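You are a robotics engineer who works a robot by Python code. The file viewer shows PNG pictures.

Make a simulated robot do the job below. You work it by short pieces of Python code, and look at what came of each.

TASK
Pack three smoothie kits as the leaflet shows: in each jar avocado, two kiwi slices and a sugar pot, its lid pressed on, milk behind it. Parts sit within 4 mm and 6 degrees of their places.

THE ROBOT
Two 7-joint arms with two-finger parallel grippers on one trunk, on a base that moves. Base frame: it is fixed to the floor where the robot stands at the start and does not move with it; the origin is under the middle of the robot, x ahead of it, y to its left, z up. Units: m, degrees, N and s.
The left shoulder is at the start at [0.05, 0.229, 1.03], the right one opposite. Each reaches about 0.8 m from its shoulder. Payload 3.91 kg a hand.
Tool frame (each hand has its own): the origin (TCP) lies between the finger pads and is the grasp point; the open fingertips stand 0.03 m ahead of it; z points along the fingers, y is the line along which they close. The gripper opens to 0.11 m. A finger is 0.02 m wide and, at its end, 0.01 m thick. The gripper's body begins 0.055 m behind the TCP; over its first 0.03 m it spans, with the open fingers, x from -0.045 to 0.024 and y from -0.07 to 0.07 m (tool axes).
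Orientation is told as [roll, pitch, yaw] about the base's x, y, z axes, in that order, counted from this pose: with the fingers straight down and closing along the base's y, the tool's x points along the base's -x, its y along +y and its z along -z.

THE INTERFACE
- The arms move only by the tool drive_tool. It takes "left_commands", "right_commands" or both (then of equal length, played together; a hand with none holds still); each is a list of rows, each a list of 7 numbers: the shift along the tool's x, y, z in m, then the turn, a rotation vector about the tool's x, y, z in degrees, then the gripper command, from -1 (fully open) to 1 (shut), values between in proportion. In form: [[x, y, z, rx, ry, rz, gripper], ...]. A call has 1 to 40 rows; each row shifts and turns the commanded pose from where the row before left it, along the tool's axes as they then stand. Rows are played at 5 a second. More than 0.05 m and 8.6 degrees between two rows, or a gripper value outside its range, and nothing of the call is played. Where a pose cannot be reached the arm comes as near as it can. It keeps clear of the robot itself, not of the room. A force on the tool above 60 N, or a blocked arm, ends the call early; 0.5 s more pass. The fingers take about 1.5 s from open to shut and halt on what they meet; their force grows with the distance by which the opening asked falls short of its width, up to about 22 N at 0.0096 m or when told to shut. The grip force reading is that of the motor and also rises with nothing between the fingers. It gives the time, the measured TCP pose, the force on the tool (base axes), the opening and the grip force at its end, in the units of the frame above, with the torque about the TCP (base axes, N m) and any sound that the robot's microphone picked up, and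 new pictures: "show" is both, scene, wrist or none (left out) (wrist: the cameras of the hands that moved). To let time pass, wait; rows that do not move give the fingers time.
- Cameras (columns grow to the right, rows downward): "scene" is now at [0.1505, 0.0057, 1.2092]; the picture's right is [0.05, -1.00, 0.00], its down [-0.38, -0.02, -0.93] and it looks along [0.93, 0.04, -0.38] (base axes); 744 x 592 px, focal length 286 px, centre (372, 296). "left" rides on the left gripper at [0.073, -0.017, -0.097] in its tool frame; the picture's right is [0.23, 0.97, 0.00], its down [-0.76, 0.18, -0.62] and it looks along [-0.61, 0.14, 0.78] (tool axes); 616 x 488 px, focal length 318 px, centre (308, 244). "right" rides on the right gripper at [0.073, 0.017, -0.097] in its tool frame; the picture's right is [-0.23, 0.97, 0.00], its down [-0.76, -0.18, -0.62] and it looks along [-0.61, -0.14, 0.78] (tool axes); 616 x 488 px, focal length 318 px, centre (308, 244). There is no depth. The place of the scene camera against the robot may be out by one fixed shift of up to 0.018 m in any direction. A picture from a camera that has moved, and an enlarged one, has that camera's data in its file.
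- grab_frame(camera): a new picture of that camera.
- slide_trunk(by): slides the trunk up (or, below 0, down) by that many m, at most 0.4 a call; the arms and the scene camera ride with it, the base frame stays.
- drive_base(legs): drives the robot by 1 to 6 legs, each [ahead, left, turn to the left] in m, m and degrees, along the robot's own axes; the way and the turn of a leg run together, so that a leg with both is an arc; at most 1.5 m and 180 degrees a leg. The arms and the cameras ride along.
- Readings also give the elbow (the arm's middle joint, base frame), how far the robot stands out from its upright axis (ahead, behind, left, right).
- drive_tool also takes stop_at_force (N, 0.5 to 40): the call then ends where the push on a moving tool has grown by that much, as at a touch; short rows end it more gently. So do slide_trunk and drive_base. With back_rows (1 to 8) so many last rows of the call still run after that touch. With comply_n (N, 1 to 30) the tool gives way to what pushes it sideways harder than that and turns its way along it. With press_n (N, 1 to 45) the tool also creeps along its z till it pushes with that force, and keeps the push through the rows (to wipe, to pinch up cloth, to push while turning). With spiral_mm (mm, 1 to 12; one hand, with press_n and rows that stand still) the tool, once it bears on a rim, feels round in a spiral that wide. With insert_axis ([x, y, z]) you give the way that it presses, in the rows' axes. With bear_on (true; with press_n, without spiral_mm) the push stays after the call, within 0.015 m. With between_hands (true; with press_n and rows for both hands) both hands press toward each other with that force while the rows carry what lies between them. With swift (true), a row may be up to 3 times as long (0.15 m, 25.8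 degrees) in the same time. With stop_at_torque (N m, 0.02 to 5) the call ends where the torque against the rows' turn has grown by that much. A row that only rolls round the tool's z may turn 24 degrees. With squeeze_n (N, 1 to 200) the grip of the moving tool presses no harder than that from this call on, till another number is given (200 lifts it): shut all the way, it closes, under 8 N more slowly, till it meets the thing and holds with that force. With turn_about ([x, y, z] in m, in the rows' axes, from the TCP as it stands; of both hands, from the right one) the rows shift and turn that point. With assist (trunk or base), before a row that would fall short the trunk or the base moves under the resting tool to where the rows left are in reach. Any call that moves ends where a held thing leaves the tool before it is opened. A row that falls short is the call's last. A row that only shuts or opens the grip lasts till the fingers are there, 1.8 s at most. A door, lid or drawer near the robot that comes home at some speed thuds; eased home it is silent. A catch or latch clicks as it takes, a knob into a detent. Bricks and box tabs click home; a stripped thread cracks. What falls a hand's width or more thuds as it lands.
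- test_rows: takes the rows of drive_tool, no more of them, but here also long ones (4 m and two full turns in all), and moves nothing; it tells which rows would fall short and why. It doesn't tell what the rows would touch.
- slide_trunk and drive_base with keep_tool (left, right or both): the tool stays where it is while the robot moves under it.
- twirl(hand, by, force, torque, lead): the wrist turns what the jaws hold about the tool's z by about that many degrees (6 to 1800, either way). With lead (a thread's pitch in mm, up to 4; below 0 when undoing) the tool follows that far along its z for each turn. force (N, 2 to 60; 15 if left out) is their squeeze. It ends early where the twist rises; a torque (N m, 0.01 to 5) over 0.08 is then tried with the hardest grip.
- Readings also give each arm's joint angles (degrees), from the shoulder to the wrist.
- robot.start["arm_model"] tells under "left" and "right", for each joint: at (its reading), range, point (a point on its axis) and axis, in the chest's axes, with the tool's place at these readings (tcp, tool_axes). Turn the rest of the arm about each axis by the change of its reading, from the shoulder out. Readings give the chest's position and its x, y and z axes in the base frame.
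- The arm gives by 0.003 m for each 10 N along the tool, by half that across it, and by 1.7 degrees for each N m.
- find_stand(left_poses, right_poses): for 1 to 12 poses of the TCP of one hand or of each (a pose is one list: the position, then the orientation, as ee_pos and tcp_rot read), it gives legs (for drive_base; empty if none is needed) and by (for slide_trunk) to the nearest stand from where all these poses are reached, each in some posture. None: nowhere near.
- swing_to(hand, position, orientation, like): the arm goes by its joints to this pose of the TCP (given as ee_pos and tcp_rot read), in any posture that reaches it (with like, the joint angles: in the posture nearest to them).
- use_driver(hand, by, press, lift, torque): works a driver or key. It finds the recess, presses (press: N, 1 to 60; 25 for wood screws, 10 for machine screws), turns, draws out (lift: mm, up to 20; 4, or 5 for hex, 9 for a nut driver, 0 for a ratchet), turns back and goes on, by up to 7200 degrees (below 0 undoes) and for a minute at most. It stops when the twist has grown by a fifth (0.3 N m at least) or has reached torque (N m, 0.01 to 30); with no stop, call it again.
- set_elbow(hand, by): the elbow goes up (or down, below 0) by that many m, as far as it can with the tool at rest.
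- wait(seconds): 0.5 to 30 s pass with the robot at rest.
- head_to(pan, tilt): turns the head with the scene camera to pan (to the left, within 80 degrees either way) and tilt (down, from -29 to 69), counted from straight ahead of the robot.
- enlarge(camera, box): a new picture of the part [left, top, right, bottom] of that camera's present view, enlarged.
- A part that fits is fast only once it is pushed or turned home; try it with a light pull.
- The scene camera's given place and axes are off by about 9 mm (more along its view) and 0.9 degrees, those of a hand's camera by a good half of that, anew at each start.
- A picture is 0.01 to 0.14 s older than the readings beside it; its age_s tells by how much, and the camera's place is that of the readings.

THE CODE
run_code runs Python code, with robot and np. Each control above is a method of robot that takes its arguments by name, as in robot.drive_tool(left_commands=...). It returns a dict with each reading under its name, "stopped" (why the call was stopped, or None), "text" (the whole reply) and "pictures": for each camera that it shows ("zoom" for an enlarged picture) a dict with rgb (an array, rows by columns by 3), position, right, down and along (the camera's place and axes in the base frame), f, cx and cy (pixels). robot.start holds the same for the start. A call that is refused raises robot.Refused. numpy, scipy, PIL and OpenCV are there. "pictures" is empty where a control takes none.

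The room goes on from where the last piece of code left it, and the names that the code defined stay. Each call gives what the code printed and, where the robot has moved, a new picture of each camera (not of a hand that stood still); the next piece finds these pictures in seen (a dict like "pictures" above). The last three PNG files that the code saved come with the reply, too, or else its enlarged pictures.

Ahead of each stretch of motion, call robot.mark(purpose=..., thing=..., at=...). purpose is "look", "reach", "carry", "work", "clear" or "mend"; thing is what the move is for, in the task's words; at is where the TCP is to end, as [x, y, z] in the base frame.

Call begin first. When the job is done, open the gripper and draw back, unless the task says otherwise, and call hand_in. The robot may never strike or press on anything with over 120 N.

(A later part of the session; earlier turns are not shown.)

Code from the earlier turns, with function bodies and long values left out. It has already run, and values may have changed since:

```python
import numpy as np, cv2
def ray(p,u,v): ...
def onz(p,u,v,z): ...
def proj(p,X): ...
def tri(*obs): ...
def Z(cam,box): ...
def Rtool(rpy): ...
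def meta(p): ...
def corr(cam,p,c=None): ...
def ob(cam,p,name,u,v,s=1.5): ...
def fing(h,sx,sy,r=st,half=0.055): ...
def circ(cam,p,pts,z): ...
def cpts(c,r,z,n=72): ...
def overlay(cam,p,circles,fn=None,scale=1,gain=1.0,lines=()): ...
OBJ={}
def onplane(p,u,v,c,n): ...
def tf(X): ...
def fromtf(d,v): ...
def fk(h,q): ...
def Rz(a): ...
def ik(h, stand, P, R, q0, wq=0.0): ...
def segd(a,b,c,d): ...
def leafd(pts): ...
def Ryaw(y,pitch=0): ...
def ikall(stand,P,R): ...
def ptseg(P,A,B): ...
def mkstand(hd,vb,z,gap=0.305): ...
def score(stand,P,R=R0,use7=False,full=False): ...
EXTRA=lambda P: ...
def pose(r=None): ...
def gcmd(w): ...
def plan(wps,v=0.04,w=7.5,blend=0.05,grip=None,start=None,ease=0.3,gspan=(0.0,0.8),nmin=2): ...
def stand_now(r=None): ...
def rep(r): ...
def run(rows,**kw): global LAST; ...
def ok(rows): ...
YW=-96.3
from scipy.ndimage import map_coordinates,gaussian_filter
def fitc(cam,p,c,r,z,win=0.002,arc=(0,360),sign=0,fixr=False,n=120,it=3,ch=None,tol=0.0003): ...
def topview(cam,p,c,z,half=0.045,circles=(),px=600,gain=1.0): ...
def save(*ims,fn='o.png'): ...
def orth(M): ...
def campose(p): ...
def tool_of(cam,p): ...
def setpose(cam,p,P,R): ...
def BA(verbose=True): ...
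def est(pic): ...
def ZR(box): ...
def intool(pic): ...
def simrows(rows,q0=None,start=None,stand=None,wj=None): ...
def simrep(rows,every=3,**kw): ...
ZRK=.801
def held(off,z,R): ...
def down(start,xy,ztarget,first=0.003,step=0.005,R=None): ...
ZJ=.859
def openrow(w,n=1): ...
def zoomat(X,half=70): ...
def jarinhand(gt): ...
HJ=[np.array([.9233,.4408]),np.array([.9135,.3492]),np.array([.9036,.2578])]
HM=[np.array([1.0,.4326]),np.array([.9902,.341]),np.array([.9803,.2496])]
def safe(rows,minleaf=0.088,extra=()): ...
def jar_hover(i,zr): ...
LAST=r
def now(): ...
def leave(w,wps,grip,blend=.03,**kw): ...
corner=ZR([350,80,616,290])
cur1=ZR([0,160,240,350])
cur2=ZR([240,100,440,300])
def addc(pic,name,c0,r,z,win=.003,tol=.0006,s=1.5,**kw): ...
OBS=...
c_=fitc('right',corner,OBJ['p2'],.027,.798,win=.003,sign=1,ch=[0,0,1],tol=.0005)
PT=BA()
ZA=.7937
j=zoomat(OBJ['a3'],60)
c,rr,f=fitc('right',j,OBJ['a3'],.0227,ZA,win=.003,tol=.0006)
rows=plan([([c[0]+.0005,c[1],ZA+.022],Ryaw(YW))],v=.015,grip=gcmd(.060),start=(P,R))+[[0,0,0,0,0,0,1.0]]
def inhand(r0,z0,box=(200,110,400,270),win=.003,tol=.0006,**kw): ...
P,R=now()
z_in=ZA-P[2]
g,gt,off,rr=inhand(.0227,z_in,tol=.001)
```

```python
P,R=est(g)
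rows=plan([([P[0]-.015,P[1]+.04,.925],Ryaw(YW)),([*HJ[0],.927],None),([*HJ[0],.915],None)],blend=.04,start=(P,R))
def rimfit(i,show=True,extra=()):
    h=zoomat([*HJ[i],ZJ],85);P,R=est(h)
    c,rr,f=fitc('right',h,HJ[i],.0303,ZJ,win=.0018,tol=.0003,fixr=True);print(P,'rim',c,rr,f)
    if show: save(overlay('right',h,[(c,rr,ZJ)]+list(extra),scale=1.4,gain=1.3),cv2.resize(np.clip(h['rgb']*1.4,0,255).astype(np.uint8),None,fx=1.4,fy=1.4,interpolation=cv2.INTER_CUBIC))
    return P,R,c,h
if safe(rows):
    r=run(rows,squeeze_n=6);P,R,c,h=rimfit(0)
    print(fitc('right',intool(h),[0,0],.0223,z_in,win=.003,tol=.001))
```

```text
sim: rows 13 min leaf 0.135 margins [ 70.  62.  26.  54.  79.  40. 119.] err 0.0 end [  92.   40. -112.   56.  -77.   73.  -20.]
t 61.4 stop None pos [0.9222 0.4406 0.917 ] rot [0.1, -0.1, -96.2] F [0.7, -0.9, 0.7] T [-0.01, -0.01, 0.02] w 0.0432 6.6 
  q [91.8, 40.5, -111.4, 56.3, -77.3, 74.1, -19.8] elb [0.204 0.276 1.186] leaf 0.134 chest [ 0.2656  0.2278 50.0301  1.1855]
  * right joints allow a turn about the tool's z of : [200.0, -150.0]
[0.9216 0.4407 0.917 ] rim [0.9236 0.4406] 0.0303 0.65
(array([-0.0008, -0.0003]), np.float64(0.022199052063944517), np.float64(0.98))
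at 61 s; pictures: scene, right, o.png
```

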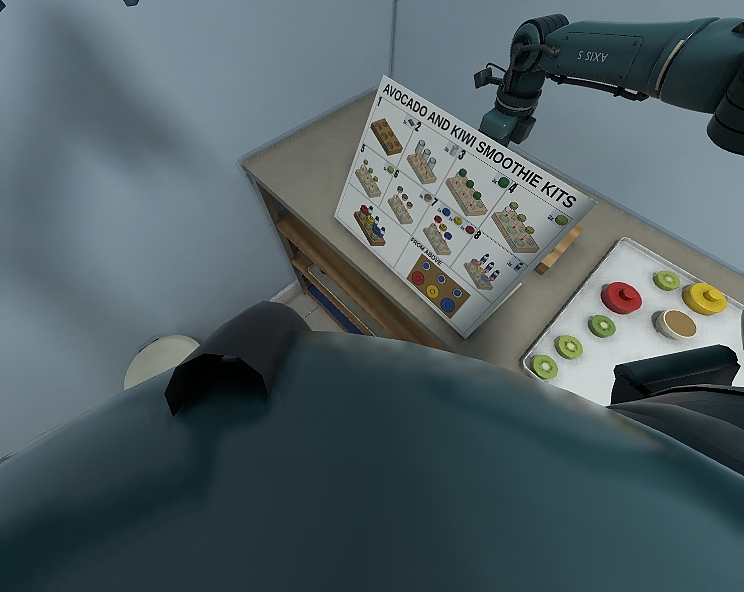

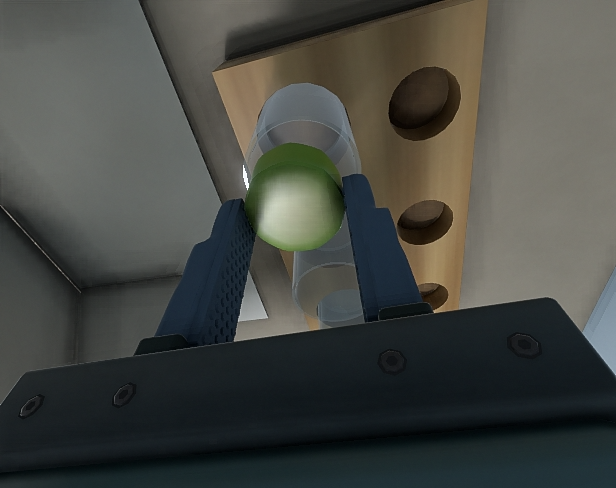

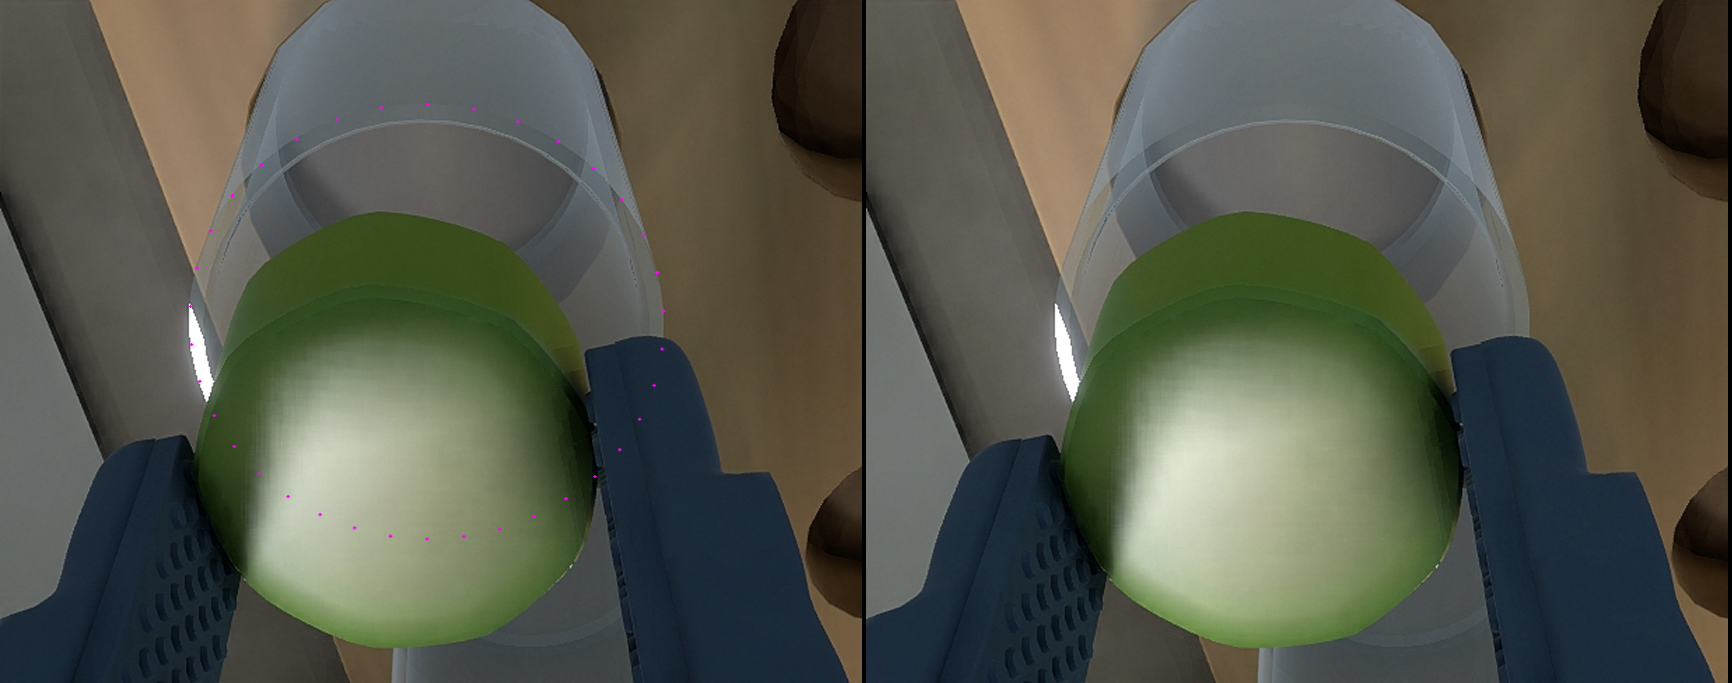

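```python
def lower_and_drop(P,R,c,off,z_in,w=.054):
    xy=c-held(off,z_in,R)[:2]
    r=run(down((P,R),xy,ZJ+.0305,first=.004),stop_at_force=3)
    h=ZR([200,100,400,280]);P,R=est(h)
    c2=fitc('right',h,c,.0303,ZJ,win=.0015,tol=.0003,fixr=True);X=P+held(off,z_in,R)
    print('rim',c2,'piece',X,'tips over rim',P[2]-.03-ZJ)
    if np.linalg.norm(X[:2]-c2[0])<.002 and P[2]-.03-ZJ<.005:
        r=run(openrow(w)+openrow(w)); 
        h2=ZR([220,80,390,240]);save(cv2.resize(np.clip(h['rgb']*1.3,0,255).astype(np.uint8),None,fx=1.2,fy=1.2),cv2.resize(np.clip(h2['rgb']*1.3,0,255).astype(np.uint8),None,fx=1.2,fy=1.2));return h2
    save(overlay('right',h,[(c2[0],.0303,ZJ)],scale=1.3,gain=1.3))
h2=lower_and_drop(P,R,c,[-.0011,-.0002],z_in)
```

```text
t 63.3 stop stopped in row 6 (right hand): the force on the tool changed by as much as was asked; the commanded pose now lies on the row's line, as far along as the tool got pos [0.9239 0.4401 0.8929] rot [0.1, -0.1, -96.2] F [-0.3, 0.1, 1.0] T [0.02, 0.01, 0.01] w 0.0432 5.8 
  q [88.8, 39.5, -111.2, 53.9, -77.4, 71.9, -21.2] elb [0.202 0.278 1.173] leaf 0.119 chest [ 0.2655  0.2279 50.0301  1.1855]
  * right joints allow a turn about the tool's z of : [190.0, -150.0]
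  * stopped in row 6 (right hand) : the force on the tool changed by as much as was asked; the commanded pose now lies on the row's line, as far along as the tool got
rim (array([0.9231, 0.4405]), 0.0303, np.float64(0.68)) piece [0.9237 0.441  0.8683] tips over rim 0.004012246626909022
t 64.0 stop None pos [0.924  0.44   0.8929] rot [0.1, -0.1, -96.2] F [-0.1, -0.3, 0.3] T [0.03, 0.02, 0.01] w 0.0541 0.0 
  q [88.8, 39.6, -111.2, 53.9, -77.4, 71.9, -21.2] elb [0.202 0.278 1.173] leaf 0.119 chest [ 0.2655  0.2279 50.0301  1.1855]
  * left_mean force : [0.2, 0.18, 0.23]
  * right_mean force : [-0.13, 0.2, 0.18]
  * right joints allow a turn about the tool's z of : [190.0, -150.0]
at 64 s; pictures: scene, right, o.png
```

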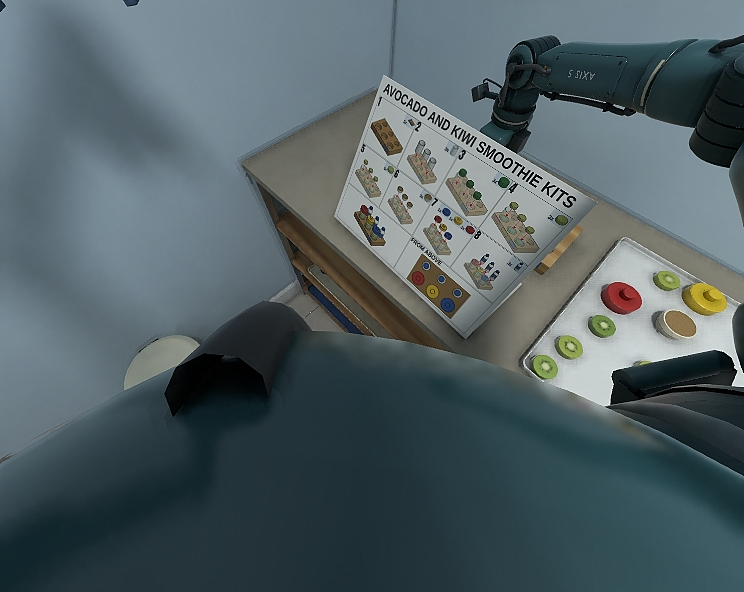

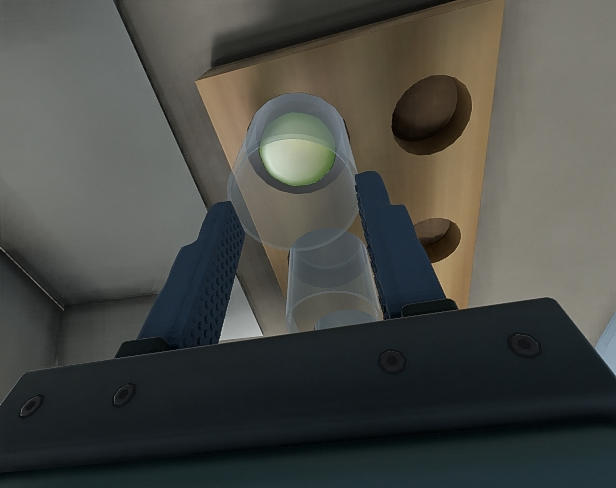

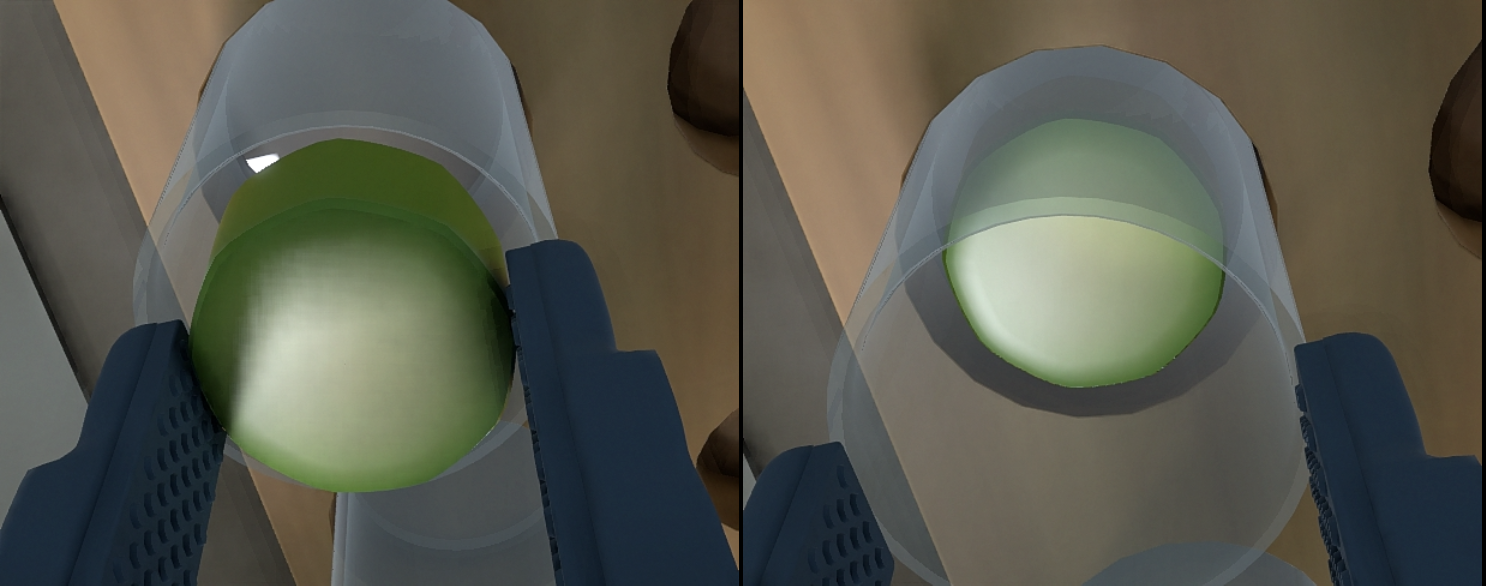

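```python
def check(h2,i,z,r0=.0227):
    hc=fitc('right',h2,HJ[i],.031,ZRK,win=.002,tol=.0004)
    jc=fitc('right',h2,HJ[i],.0303,ZJ,win=.0015,tol=.0003,fixr=True)
    for dz in(-.002,0,.002):
        c,rr,f=fitc('right',h2,jc[0],r0,z+dz,win=.004,tol=.0007,ch=[0,1,-1],sign=-1);print('z',round(z+dz,4),'piece-jar mm',((c-jc[0])*1000).round(1),'piece-hole',((c-hc[0])*1000).round(1),round(rr,4),f)
    c,rr,f=fitc('right',h2,jc[0],r0,z,win=.004,tol=.0007,ch=[0,1,-1],sign=-1)
    return topview('right',h2,jc[0],z,half=.035,circles=[(c,rr),(jc[0],.0283),(jc[0],.0005)],gain=1.3)
tv=check(h2,0,.8035)
P,R=now()
rows=plan([([P[0],P[1]-.005,.915],Ryaw(YW)),([.89,.15,.915],None),([OBJ['a1'][0]+.008,OBJ['a1'][1]+.04,.89],None),([*OBJ['a1'][:2],.855],None)],blend=.04,start=(P,R),grip=gcmd(.068))
print(safe(rows,extra=[[0,0,.02,0,0,0,0]]*2));simrep(rows+[[0,0,.02,0,0,0,0]]*2)
save(tv)
```

```text
z 0.8015 piece-jar mm [-0.5 -1.2] piece-hole [-1.  -1.7] 0.0229 0.99
z 0.8035 piece-jar mm [-0.1 -0.5] piece-hole [-0.6 -0.9] 0.0227 0.99
z 0.8055 piece-jar mm [0.2 0.3] piece-hole [-0.3 -0.1] 0.0224 0.99
sim: rows 22 min leaf 0.126 margins [63. 11. 26. 40. 66. 36. 79.] err 0.0001 end [ 107.  135. -121.   71.  -96.   69.  -93.]
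True
0 [  90.   40. -111.   55.  -78.   73.  -21.] 0.0001 elb [0.205 0.274 1.178] leaf 0.126
3 [  96.   61. -115.   80.  -83.   72.  -17.] 0.0 elb [0.223 0.162 1.196] leaf 0.146
6 [ 101.   83. -117.   95.  -90.   74.  -22.] 0.0 elb [0.199 0.05  1.188] leaf 0.156
9 [ 102.  104. -115.  102.  -96.   78.  -34.] 0.0 elb [ 0.138 -0.042  1.165] leaf 0.202
12 [ 101.  121. -111.  103.  -98.   79.  -51.] 0.0 elb [ 0.063 -0.1    1.152] leaf 0.287
15 [  99.  133. -109.   94.  -97.   78.  -71.] 0.0 elb [ 0.004 -0.124  1.15 ] leaf 0.346
18 [ 101.  136. -113.   78.  -95.   74.  -90.] 0.0 elb [-0.012 -0.127  1.137] leaf 0.346
21 [ 107.  135. -121.   71.  -96.   69.  -93.] 0.0 elb [-0.003 -0.12   1.115] leaf 0.346
sim: rows 22 min leaf 0.126 margins [63. 11. 26. 40. 66. 36. 79.] err 0.0001 end [ 107.  135. -121.   71.  -96.   69.  -93.]
at 64 s; pictures: scene, o.png
```

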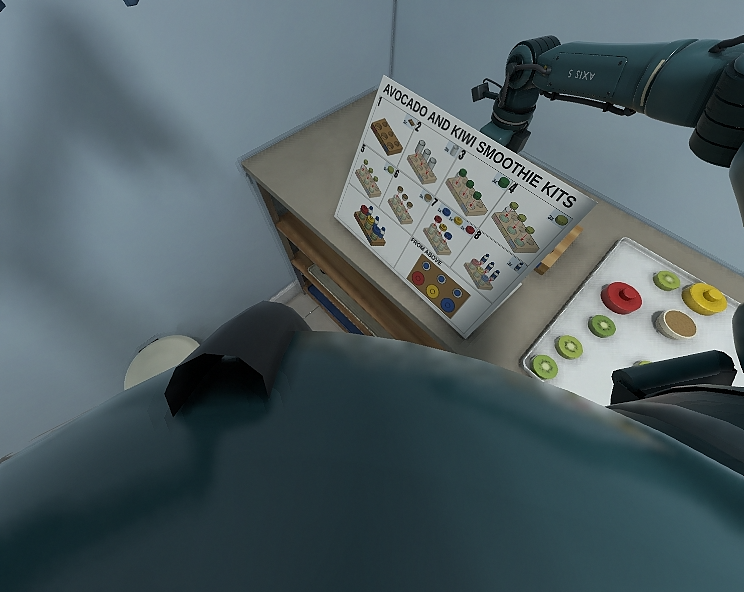

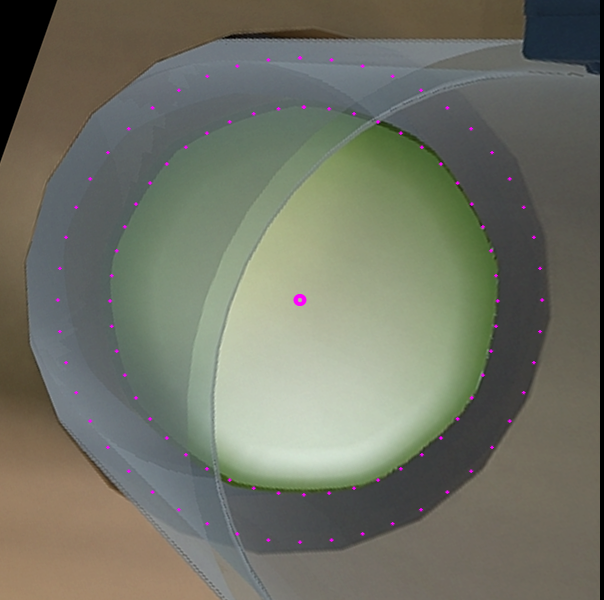

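```python
def measure(n,z,r0=.0227,half=60,win=.004,tol=.0007,**kw):
    j=zoomat(OBJ[n],half);P,R=est(j)
    c,rr,f=fitc('right',j,OBJ[n],r0,z,win=win,tol=tol,**kw);print(n,'hand',P,'fit',c,round(rr,4),f,'vs model',((c-OBJ[n][:2])*1000).round(1))
    return P,R,c,rr,f,overlay('right',j,[(c,rr,z)])
def pinch(P,R,c,z,ztop,w,sq,Rg=None,r0=.0225):
    Rg=Ryaw(YW) if Rg is None else Rg
    tgt=np.r_[c,z]-held([0,-.0004],0,Rg)
    r=run(plan([(tgt,Rg)],v=.015,grip=gcmd(w),start=(P,R))+[[0,0,0,0,0,0,1.0]],squeeze_n=sq)
    P,R=now();z_in=ztop-P[2];g,gt,off,rr=inhand(r0,z_in,tol=.001)
    return P,R,off,z_in,overlay('right',gt,[(off,rr,z_in)])
robot.mark(purpose="reach",thing="avocado",at=[*OBJ['a1'][:2],.817])
r=run(rows)
P,R,c,rr,f,im1=measure('a1',ZA)
if f>.8 and np.linalg.norm(c-OBJ['a1'][:2])<.004:
    P,R,off,z_in,im2=pinch(P,R,c,ZA+.022,ZA,.060,6);save(im1,im2)
else: save(im1)
```

```text
t 68.4 stop None pos [ 0.7949 -0.246   0.8522] rot [-0.1, 0.2, -96.2] F [0.0, -0.5, 0.5] T [-0.01, -0.02, 0.02] w 0.0673 0.0 
  q [100.5, 135.8, -114.2, 75.1, -93.0, 72.0, -92.5] elb [-0.01  -0.129  1.136] leaf 0.344 chest [ 0.2657  0.2299 50.0301  1.1837]
  * right joints allow a turn about the tool's z of : [290.0, -80.0]
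a1 hand [ 0.7949 -0.2458  0.8523] fit [ 0.7967 -0.2443] 0.0228 1.0 vs model [ 0.3 -0.1]
t 71.5 stop None pos [ 0.7992 -0.2448  0.8158] rot [0.2, -0.2, -96.1] F [-0.5, 0.6, -0.9] T [-0.02, 0.0, 0.0] w 0.0447 4.9 
  q [104.6, 133.9, -121.0, 71.4, -93.7, 67.4, -92.8] elb [ 0.002 -0.121  1.119] leaf 0.344 chest [ 0.2657  0.2299 50.0301  1.1837]
  * right joints allow a turn about the tool's z of : [270.0, -70.0]
in hand -0.023093237848951342 [ 0.0012 -0.0004] 0.02227 1.0
at 72 s; pictures: scene, right, o.png
```

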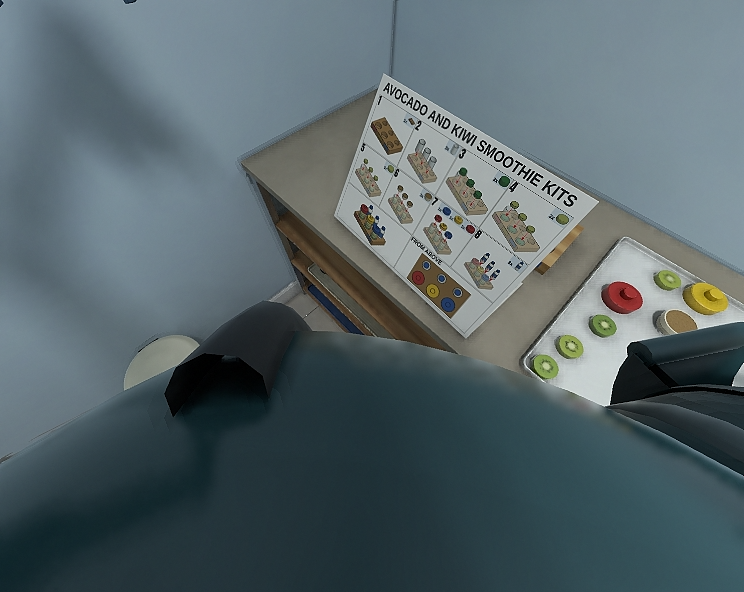

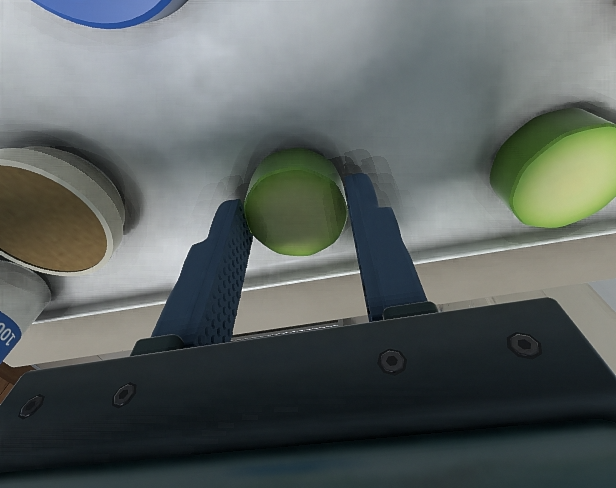

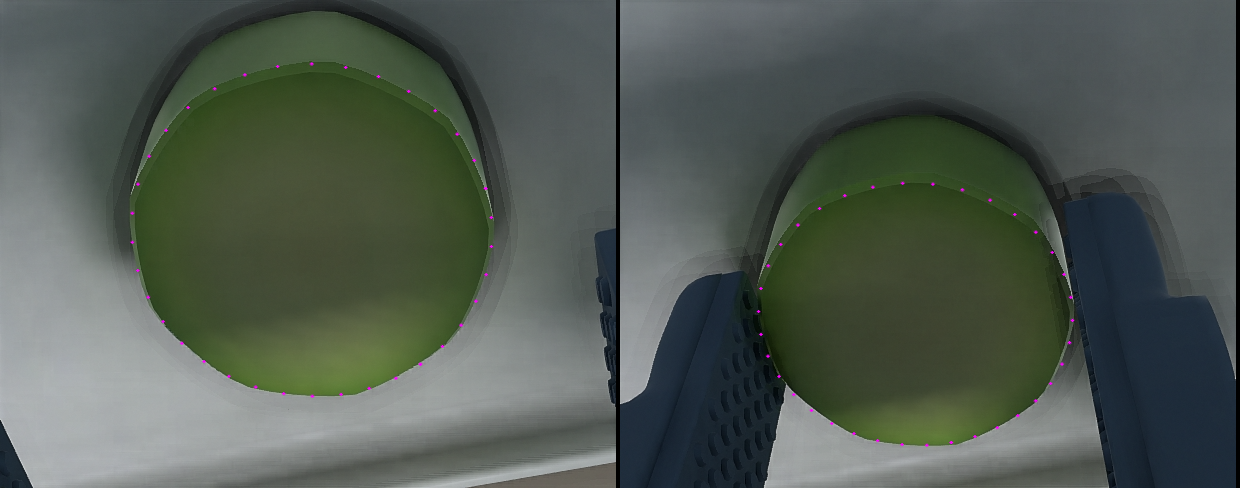

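```python
def lower_and_drop(P,R,c,off,z_in,w=.054,zt=.8932):
    xy=c-held(off,z_in,R)[:2]
    r=run(down((P,R),xy,zt,first=.004),stop_at_force=3)
    h=ZR([200,100,400,280]);P,R=est(h)
    c2=fitc('right',h,c,.0303,ZJ,win=.0015,tol=.0003,fixr=True);X=P+held(off,z_in,R)
    print('rim',c2,'piece',X,'off mm',((X[:2]-c2[0])*1000).round(1),'z',P[2])
    if np.linalg.norm(X[:2]-c2[0])<.0018 and P[2]<.897:
        r=run(openrow(w)+openrow(w))
        return h,ZR([220,80,390,240])
    save(overlay('right',h,[(c2[0],.0303,ZJ)],scale=1.3,gain=1.3));return h,None
def deliver(i,via,z_in,off,ztop,zh=.914,r0=.0223,elbow=None):
    robot.mark(purpose="carry",thing=THING,at=[*HJ[i],.894])
    P,R=now()
    rows=plan(via+[([*HJ[i],zh+.011],Ryaw(YW)),([*HJ[i],zh],None)],blend=.04,start=(P,R))
    if not safe(rows,extra=[[0,0,.02,0,0,0,0]]): print('NOT RUN');return
    r=run(rows)
    if r['stopped']: return
    return finish(i,z_in,off,ztop,r0)
def finish(i,z_in,off,ztop,r0=.0223):
    P,R,c,h=rimfit(i)
    o2,rr,f=fitc('right',intool(h),off,r0,z_in,win=.003,tol=.001);print('in hand now',o2,rr,f)
    if np.linalg.norm(o2-off)>.0012 or np.linalg.norm(c-HJ[i])>.002: print('CHECK');return
    h,h2=lower_and_drop(P,R,c,o2,z_in)
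    if h2 is not None:
        tv=check(h2,i,ztop);save(np.clip(h['rgb']*1.3,0,255).astype(np.uint8),np.clip(h2['rgb']*1.3,0,255).astype(np.uint8),tv)
    return h2
THING="avocado"
h2=deliver(1,[([P[0]+.003,P[1]+.012,.885],Ryaw(YW)),([.893,.15,.925],None)],z_in,off,.8035)
```

```text
sim: rows 20 min leaf 0.132 margins [67. 12. 27. 41. 68. 36. 79.] err 0.0 end [  91.   58. -111.   76.  -84.   71.  -17.]
t 75.8 stop None pos [0.9155 0.3493 0.9147] rot [-0.3, 0.0, -96.2] F [-0.3, 0.4, -0.9] T [-0.01, -0.03, 0.0] w 0.0446 4.2 
  q [92.5, 58.1, -110.3, 75.6, -83.8, 72.8, -17.5] elb [0.224 0.18  1.192] leaf 0.146 chest [ 0.2653  0.2286 50.0301  1.1907]
  * right joints allow a turn about the tool's z of : [190.0, -150.0]
[0.9157 0.3495 0.9148] rim [0.9142 0.3487] 0.0303 0.58
in hand now [ 0.0008 -0.0001] 0.02258236226755271 0.95
t 77.1 stop None pos [0.915  0.3507 0.893 ] rot [-0.2, 0.0, -96.2] F [-0.3, 0.5, 0.1] T [0.02, 0.01, -0.01] w 0.0446 3.5 
  q [89.9, 57.4, -110.5, 74.5, -84.2, 70.1, -17.7] elb [0.22  0.183 1.182] leaf 0.133 chest [ 0.2653  0.2287 50.0301  1.1907]
  * right joints allow a turn about the tool's z of : [190.0, -150.0]
rim (array([0.9127, 0.3483]), 0.0303, np.float64(0.54)) piece [0.9146 0.3501 0.87  ] off mm [1.9 1.9] z 0.8930928278781556
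at 77 s; pictures: scene, right, o.png
```

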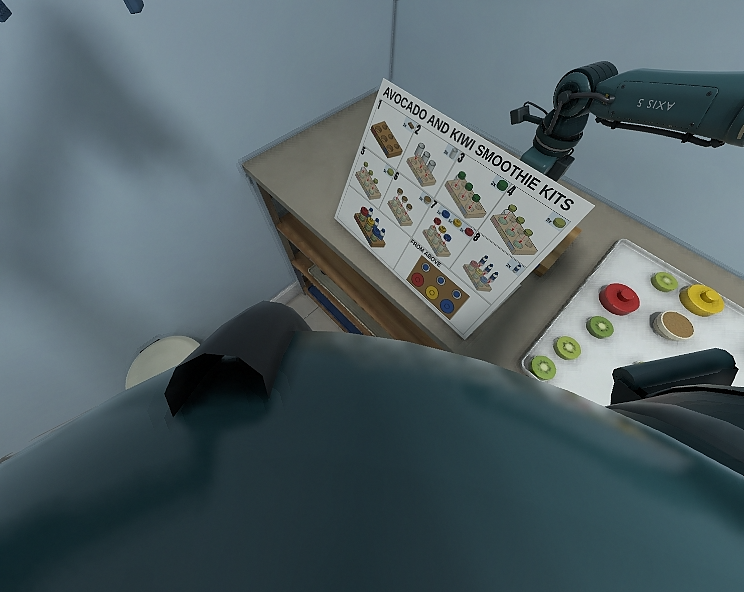

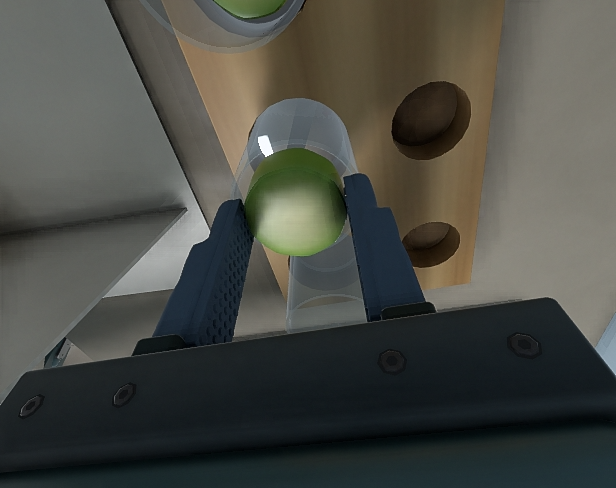

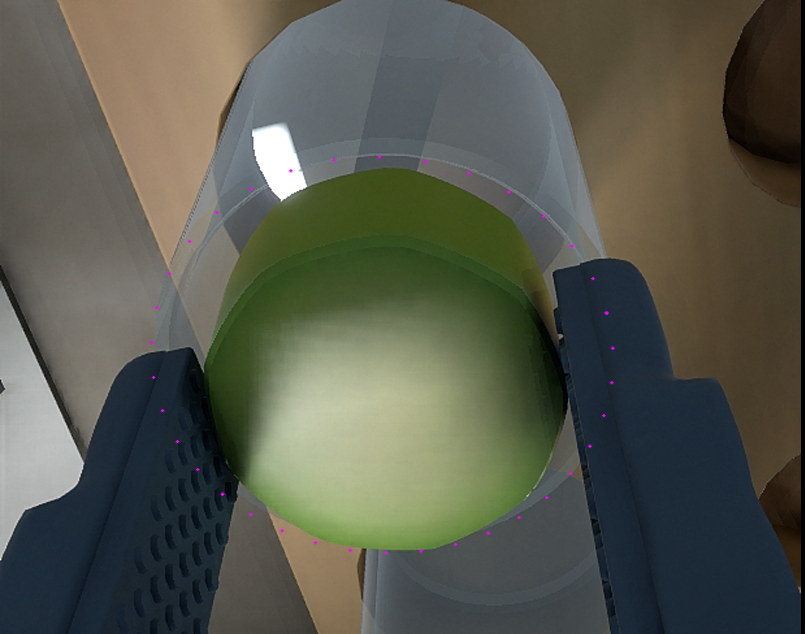

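```python
def rim2(p,c0,z=None,rs=(.0284,.0303),span=.003,cap=None):
    z=ZJ if z is None else z
    q=corr('right',p);im=gaussian_filter(p['rgb'].astype(float),(1,1,0));half=max(rs)+span+.003;px=int(2*half/.0001)
    s=np.linspace(-half,half,px);X=np.stack(np.broadcast_arrays(c0[0]+s[:,None],c0[1]+s[None,:],z),-1);uv=proj(q,X)-.5
    T=np.stack([cv2.remap(im[...,k].astype(np.float32),uv[...,0].astype(np.float32),uv[...,1].astype(np.float32),cv2.INTER_LINEAR,borderMode=cv2.BORDER_REPLICATE) for k in range(3)],-1).mean(2)
    gx,gy=np.gradient(gaussian_filter(T,1.0));t=np.linspace(0,2*np.pi,240,endpoint=False);D=np.c_[np.cos(t),np.sin(t)]
    def sc(d):
        v=0
        for r_ in rs:
            ij=((d+r_*D)+half)/(2*half)*(px-1);a=map_coordinates(gx,ij.T,order=1);b=map_coordinates(gy,ij.T,order=1)
            g=np.abs(a*D[:,0]+b*D[:,1])-2*np.abs(-a*D[:,1]+b*D[:,0]);v+=np.tanh(np.maximum(g,0)/(cap or .6)).mean()
        return v/len(rs)
    G=np.arange(-span,span+1e-9,.0002);S=np.array([[sc(np.array([a,b])) for b in G] for a in G]);i,j=np.unravel_index(S.argmax(),S.shape)
    G2=np.arange(-.0002,.00021,.00005);S2=np.array([[sc(np.array([G[i]+a,G[j]+b])) for b in G2] for a in G2]);k,l=np.unravel_index(S2.argmax(),S2.shape)
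    return np.array(c0[:2])+[G[i]+G2[k],G[j]+G2[l]],rs[-1],round(S2.max(),2)
def rimfit(i,show=True):
    h=zoomat([*HJ[i],ZJ],85);P,R=est(h)
    c,rr,f=rim2(h,HJ[i]);print(P,'rim',c,f)
    if show: save(overlay('right',h,[(c,rr,ZJ),(c,.0284,ZJ)],scale=1.4,gain=1.3))
    return P,R,c,h
P,R,c,h=rimfit(1);X=P+held([.001,-.0002],z_in,R);print((X[:2]-c)*1000)
```

```text
[0.9149 0.3509 0.8931] rim [0.9141 0.35  ] 0.41
[ 0.3808 -0.0343]
at 77 s; pictures: o.png
```

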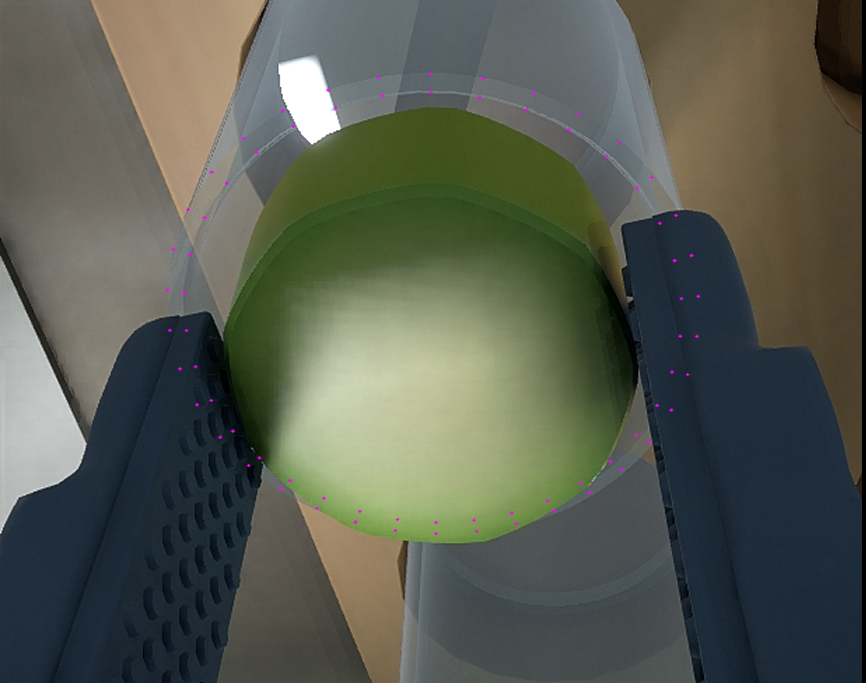

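```python
def check(h2,i,z,r0=.0227):
    hc=fitc('right',h2,HJ[i],.031,ZRK,win=.002,tol=.0004);jc=rim2(h2,HJ[i])
    for dz in(-.002,0,.002):
        c,rr,f=fitc('right',h2,jc[0],r0,z+dz,win=.004,tol=.0007,ch=[0,1,-1],sign=-1);print('z',round(z+dz,4),'piece-jar mm',((c-jc[0])*1000).round(1),'piece-hole',((c-hc[0])*1000).round(1),round(rr,4),f)
    c,rr,f=fitc('right',h2,jc[0],r0,z,win=.004,tol=.0007,ch=[0,1,-1],sign=-1)
    return topview('right',h2,jc[0],z,half=.035,circles=[(c,rr),(jc[0],.0283),(jc[0],.0005)],gain=1.3,px=488)
def lower_and_drop(P,R,c,off,z_in,w=.054,zt=.8932):
    xy=c-held(off,z_in,R)[:2]
    r=run(down((P,R),xy,zt,first=.004),stop_at_force=3)
    h=ZR([200,100,400,280]);P,R=est(h)
    c2=rim2(h,c);X=P+held(off,z_in,R)
    print('rim',c2,'piece',X,'off mm',((X[:2]-c2[0])*1000).round(1),'z',P[2])
    if np.linalg.norm(X[:2]-c2[0])<.0018 and P[2]<.897:
        r=run(openrow(w)+openrow(w))
        return h,ZR([220,80,390,240])
    save(overlay('right',h,[(c2[0],.0303,ZJ)],scale=1.3,gain=1.3));return h,None
r=run(openrow(.054)*2);h2=ZR([220,80,390,240]);save(np.clip(h2['rgb']*1.3,0,255).astype(np.uint8),check(h2,1,.8035))
P,R=now()
rows=plan([([P[0],P[1]-.005,.915],Ryaw(YW)),([.905,.15,.912],None),([OBJ['a2'][0],OBJ['a2'][1]+.04,.885],None),([*OBJ['a2'][:2],.855],None)],blend=.04,start=(P,R),grip=gcmd(.068))
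print(safe(rows+[[0,0,.02,0,0,0,0]]*2))
```

```text
t 77.9 stop None pos [0.9151 0.3506 0.8931] rot [-0.1, 0.1, -96.6] F [0.2, -0.1, 0.8] T [0.0, 0.01, -0.04] w 0.0545 0.1 
  q [89.9, 57.4, -110.5, 74.5, -84.2, 70.1, -17.3] elb [0.22  0.183 1.182] leaf 0.132 chest [ 0.2653  0.2287 50.0301  1.1906]
  * left_mean force : [0.32, 0.01, 0.24]
  * right_mean force : [-0.31, -0.06, 0.03]
  * right joints allow a turn about the tool's z of : [190.0, -150.0]
z 0.8015 piece-jar mm [-0.4 -1.3] piece-hole [-0.3 -1.6] 0.0229 0.99
z 0.8035 piece-jar mm [-0.1 -0.5] piece-hole [ 0.  -0.8] 0.0227 0.98
z 0.8055 piece-jar mm [0.3 0.3] piece-hole [ 0.4 -0. ] 0.0224 0.99
sim: rows 20 min leaf 0.139 margins [ 5. 32.  0.  6. 54. 41. 51.] err 0.0003 end [ 165.  109. -147.    8. -110.   74. -121.]
True
at 78 s; pictures: scene, right, o.png
```

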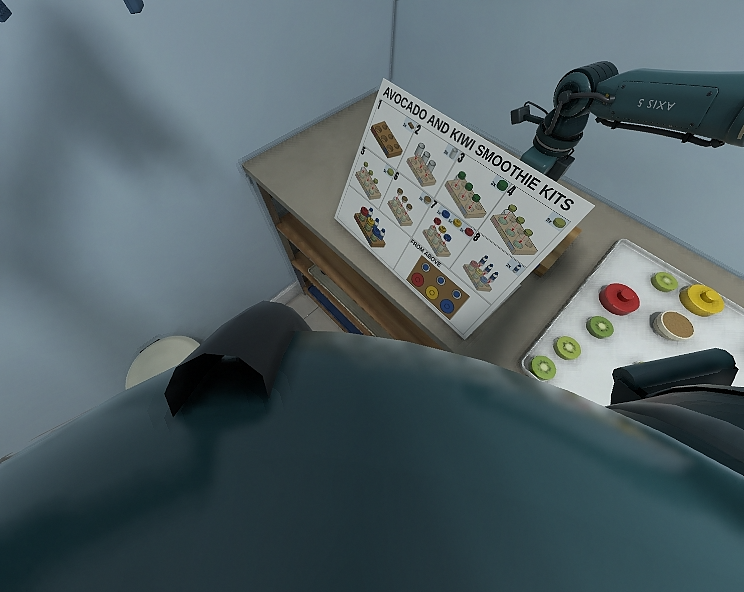

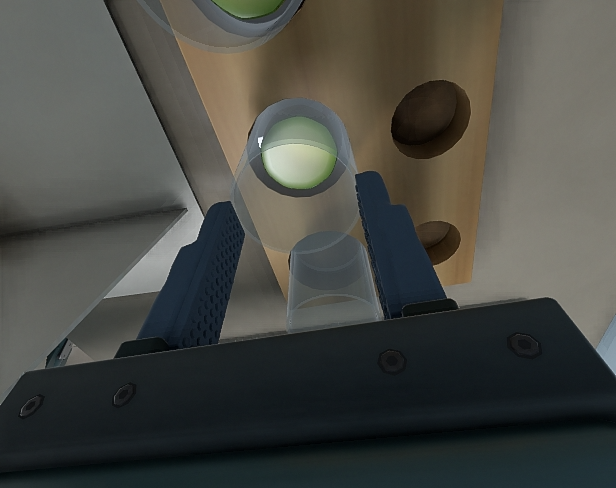

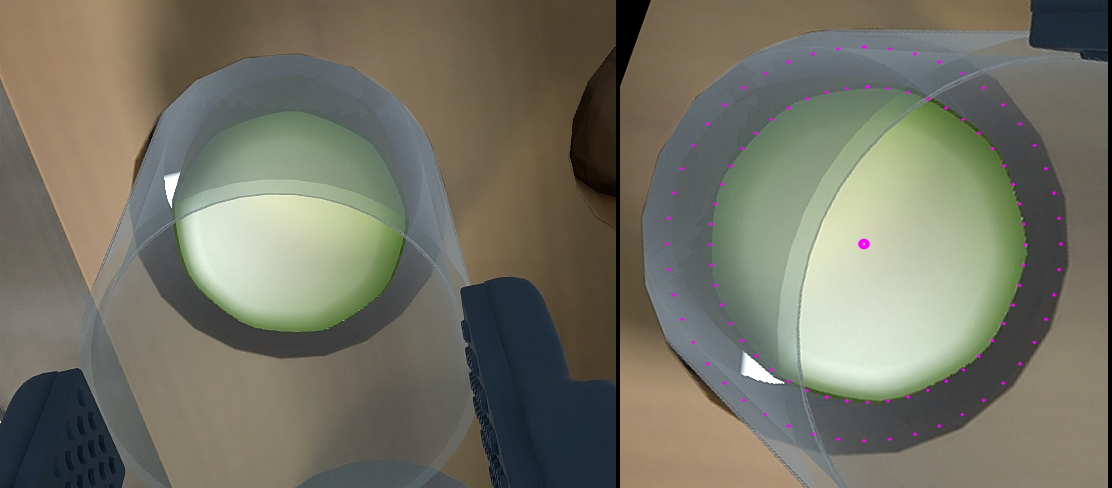

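```python
TG={n:[*OBJ[n][:2],.88 if n[0]=='m' else .812] for n in sorted(OBJ) if n not in('J1','J2','J3','a1','a3')}
for i in range(3): TG['H%d'%i]=[*HJ[i],.89];TG['U%d'%i]=[*HJ[i],.93];TG['M%d'%i]=[*HM[i],.89]
print(tf(stand_now()[:2]))
print('            ',' '.join('%3s'%n for n in TG))
for hd,vb,z in [(56.3,vb,z) for vb in(.03,.06,.09,.12,.15,.2,.255) for z in(1.10,1.14,1.187)]+[(56.3,.255,1.25),(56.3,.255,1.28),(64,.06,1.14),(64,.09,1.14),(64,.06,1.187)]:
    s=mkstand(hd,vb,z,.3055);print('%2d %.2f %.2f  '%(hd,z,vb),' '.join('%3d'%x if x>0 else '  .' for x in [score(s,P_) for P_ in TG.values()]))
```

```text
[-0.306   0.2564]
              a2 blu  k1  k2  k3  k4  k5  k6  m1  m2  m3  p1  p2  p3 red yel  H0  U0  M0  H1  U1  M1  H2  U2  M2
56 1.10 0.03    42  25  22  29  41  25  34  31   .   .  31  41  44  12  40  39   .   .   .   .   .   .  30  30   .
56 1.14 0.03    44  28  25  32  44   .  29  26   .   0  36  46  50  15  45  35   .   .   .   .   .   .  29  30   .
56 1.19 0.03    33  33  30  37  49  33  19  15   .   4  31  48  43  20  49  27   .   .   .   .   .   .  24  28   .
56 1.10 0.06    40  25  17  25  38  23  38  27   .   .  30  31  45  14  42  40   .   .   .   .   .   .  34  31   .
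56 1.14 0.06    43  28  20  28  41  26  33  21   .   4  34  47  51  17  46  37   .   .   .   .   .   .  36  34   .
56 1.19 0.06    35  33  25  33  45   .  25   7   1   7  29  46  40  22  51  29   .   .   .   .   .   .  37  37   .
56 1.10 0.09    39  26  12  21  35  22  41  21   .   .   .  29  46  14  39  41   .   .   .   5  11   .  34  30  14
56 1.14 0.09    42  29  15  24  38  25  37  14   0   4  31  15  50  19  44  38   .   .   .   7  11   .  38  34  11
56 1.19 0.09    38  34  21  29  42  30  29   .   4  11  26  43  29  25  51  31   .   .   .   .   6   .  39  38   .
56 1.10 0.12    38  25   8  17  32  21  40  13   .   .  29  46  46  13  41  41   .   .   .  17  29   .  35  31  28
56 1.14 0.12    42  30  11  20  35  24  40   .   3   3  26  40  49  19  45  39   .   .   .  21  30   .  36  35  26
56 1.19 0.12    39  35  17  25  40  29  32   .   7  12  21  32  36  27  50  32   .   .   .  23  27   .  40  37  21
56 1.10 0.15    38  22   4  14  30  21  41   .   .   .  13  47  45  12  42  41   .   .   .  22  31   .  33  29  33
56 1.14 0.15    42  28   8  18   .  24  41   .   4   5  20  46  48  19  45  39   .   .   .  26  34   .  37  33  36
56 1.19 0.15    31  35  14  23  37  29  34   .  11  13  13  40  28  26  49  32   .   .   .  30  37   .  41  38  32
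56 1.10 0.20    39  19   .  11  27  21  40   .   .   .   3  41  44  13  44  41  11  21   .  27  31  24  31  28  33
56 1.14 0.20    34  25   3  14  30  25  42   .   4   4   .  45  41  18  17  37  16  24   .  30  35  21  35  31  37
56 1.19 0.20    20  32   9  10  35  30  35   .  12  10   .  47  13  24  49  29  16  21   .  33  37  15  40  36  41
56 1.10 0.26    25  18   .   9  27  20  42   .   .   2   .  36  34  14  45  12  21  28   .  28  29  33  29  25  32
56 1.14 0.26    19  24   1  12  30  26  41   .   4   5   .  40  29  20  44  31  26  33   .  31  33  36  37  29  36
56 1.19 0.26     0  30   7  18  34  32  34   .  10   9   .  43  19  17  45  23  29  37   .  34  38  36  40  38  41
56 1.25 0.26     .  25  17   .  27  29  18   .   9   6   .  12   .   7  41   .  31  38   .  38  44  27  42  45  46
56 1.28 0.26     .  25  20  23  22  30   .   .   6   4   .  31   .   4  35   .  26  34   .  39  45  20  42  48  42
64 1.14 0.06    36  27  14  22  24  23  41  19   .   1  36  45  43  18  47  43   .   .   .  15  18   .  37  33  19
64 1.14 0.09    36  25  10  19  29  22  44  14   2   0  32  46  42  17  26  43   .   .   .  24  33   .  36  34  31
64 1.19 0.06    35  32  19  27  40  28  35   9   2  10  32  48  36  23  47  36   .   .   .   7  15   .  41  38  12
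at 78 s; pictures: none, as the robot has not moved
```

```python
def shift_base(vb,gap=.307,hd=None):
    global LAST
    s=stand_now();d=Rz(s[2])[:2,:2].T@(fromtf(-gap,vb)-np.array(s[:2]));th_=0.0 if hd is None else hd-6.3-s[2]
    if th_:
        t=np.radians(th_);d=np.linalg.solve(np.array([[np.sin(t),np.cos(t)-1],[1-np.cos(t),np.sin(t)]])/t,d)
    r=robot.drive_base(legs=[[float(d[0]),float(d[1]),float(th_)]]);LAST=r;rep(r);print('  stand',tf(stand_now()[:2]));return r
def trunk(by,**kw):
    global LAST
    r=robot.slide_trunk(by=by,**kw);LAST=r;rep(r);return r
robot.mark(purpose="reach",thing="avocado",at=[*OBJ['a2'][:2],.817])
P,R=now()
r=run(plan([([P[0],P[1]-.005,.925],Ryaw(YW))],v=.02,start=(P,R),grip=gcmd(.068)))
shift_base(.045)
P,R=now()
rows=plan([([OBJ['a2'][0],OBJ['a2'][1]+.04,.925],Ryaw(YW)),([*OBJ['a2'][:2],.912],None)],start=(P,R))
if LAST['stopped'] is None and safe(rows):
    r=run(rows);trunk(-.057)
    P,R,c,rr,f,im1=measure('a2',ZA);save(im1)
```

```text
t 79.2 stop None pos [0.9158 0.3454 0.9247] rot [0.2, 0.0, -96.1] F [0.4, 0.7, 0.3] T [0.02, 0.0, 0.02] w 0.0678 0.2 
  q [95.2, 59.3, -112.0, 77.5, -83.6, 73.4, -17.0] elb [0.225 0.173 1.196] leaf 0.152 chest [ 0.2657  0.2286 50.0301  1.1893]
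  * right joints allow a turn about the tool's z of : [190.0, -150.0]
t 81.2 stop None pos [0.8879 0.1364 0.9258] rot [0.2, 0.0, -95.7] F [0.1, 0.5, 0.5] T [-0.02, 0.03, -0.02] w 0.0678 0.1 
  q [95.2, 59.3, -112.0, 77.6, -83.6, 73.4, -17.0] elb [ 0.221 -0.038  1.197] leaf 0.186 chest [ 0.2409  0.015  50.4373  1.191 ]
  stand [-0.3068  0.0413]
sim: rows 13 min leaf 0.192 margins [ 69.  38.  33.  54.  72.  36. 108.] err 0.0 end [ 101.  109. -112.   77.  -91.   78.  -64.]
t 84.9 stop None pos [ 0.9128 -0.2649  0.9108] rot [0.2, 0.1, -96.2] F [1.0, 0.5, -0.6] T [0.01, -0.03, 0.02] w 0.0678 0.0 
  q [99.1, 108.3, -111.7, 76.6, -89.7, 76.4, -64.5] elb [ 0.118 -0.274  1.171] leaf 0.484 chest [ 0.2403  0.0146 50.4409  1.1914]
  * right joints allow a turn about the tool's z of : [230.0, -100.0]
t 86.2 stop None pos [ 0.9123 -0.2663  0.8549] rot [0.1, 0.0, -96.2] F [0.7, 0.2, 0.0] T [-0.05, -0.01, -0.01] w 0.0678 0.1 
  q [99.8, 108.4, -111.7, 76.8, -90.2, 77.1, -64.4] elb [ 0.119 -0.275  1.114] leaf 0.467 chest [ 0.2401  0.0154 50.4409  1.133 ]
a2 hand [ 0.9125 -0.2656  0.8553] fit [ 0.9098 -0.266 ] 0.0229 1.0 vs model [-0.6 -0.3]
at 86 s; pictures: scene, right, left, o.png
```

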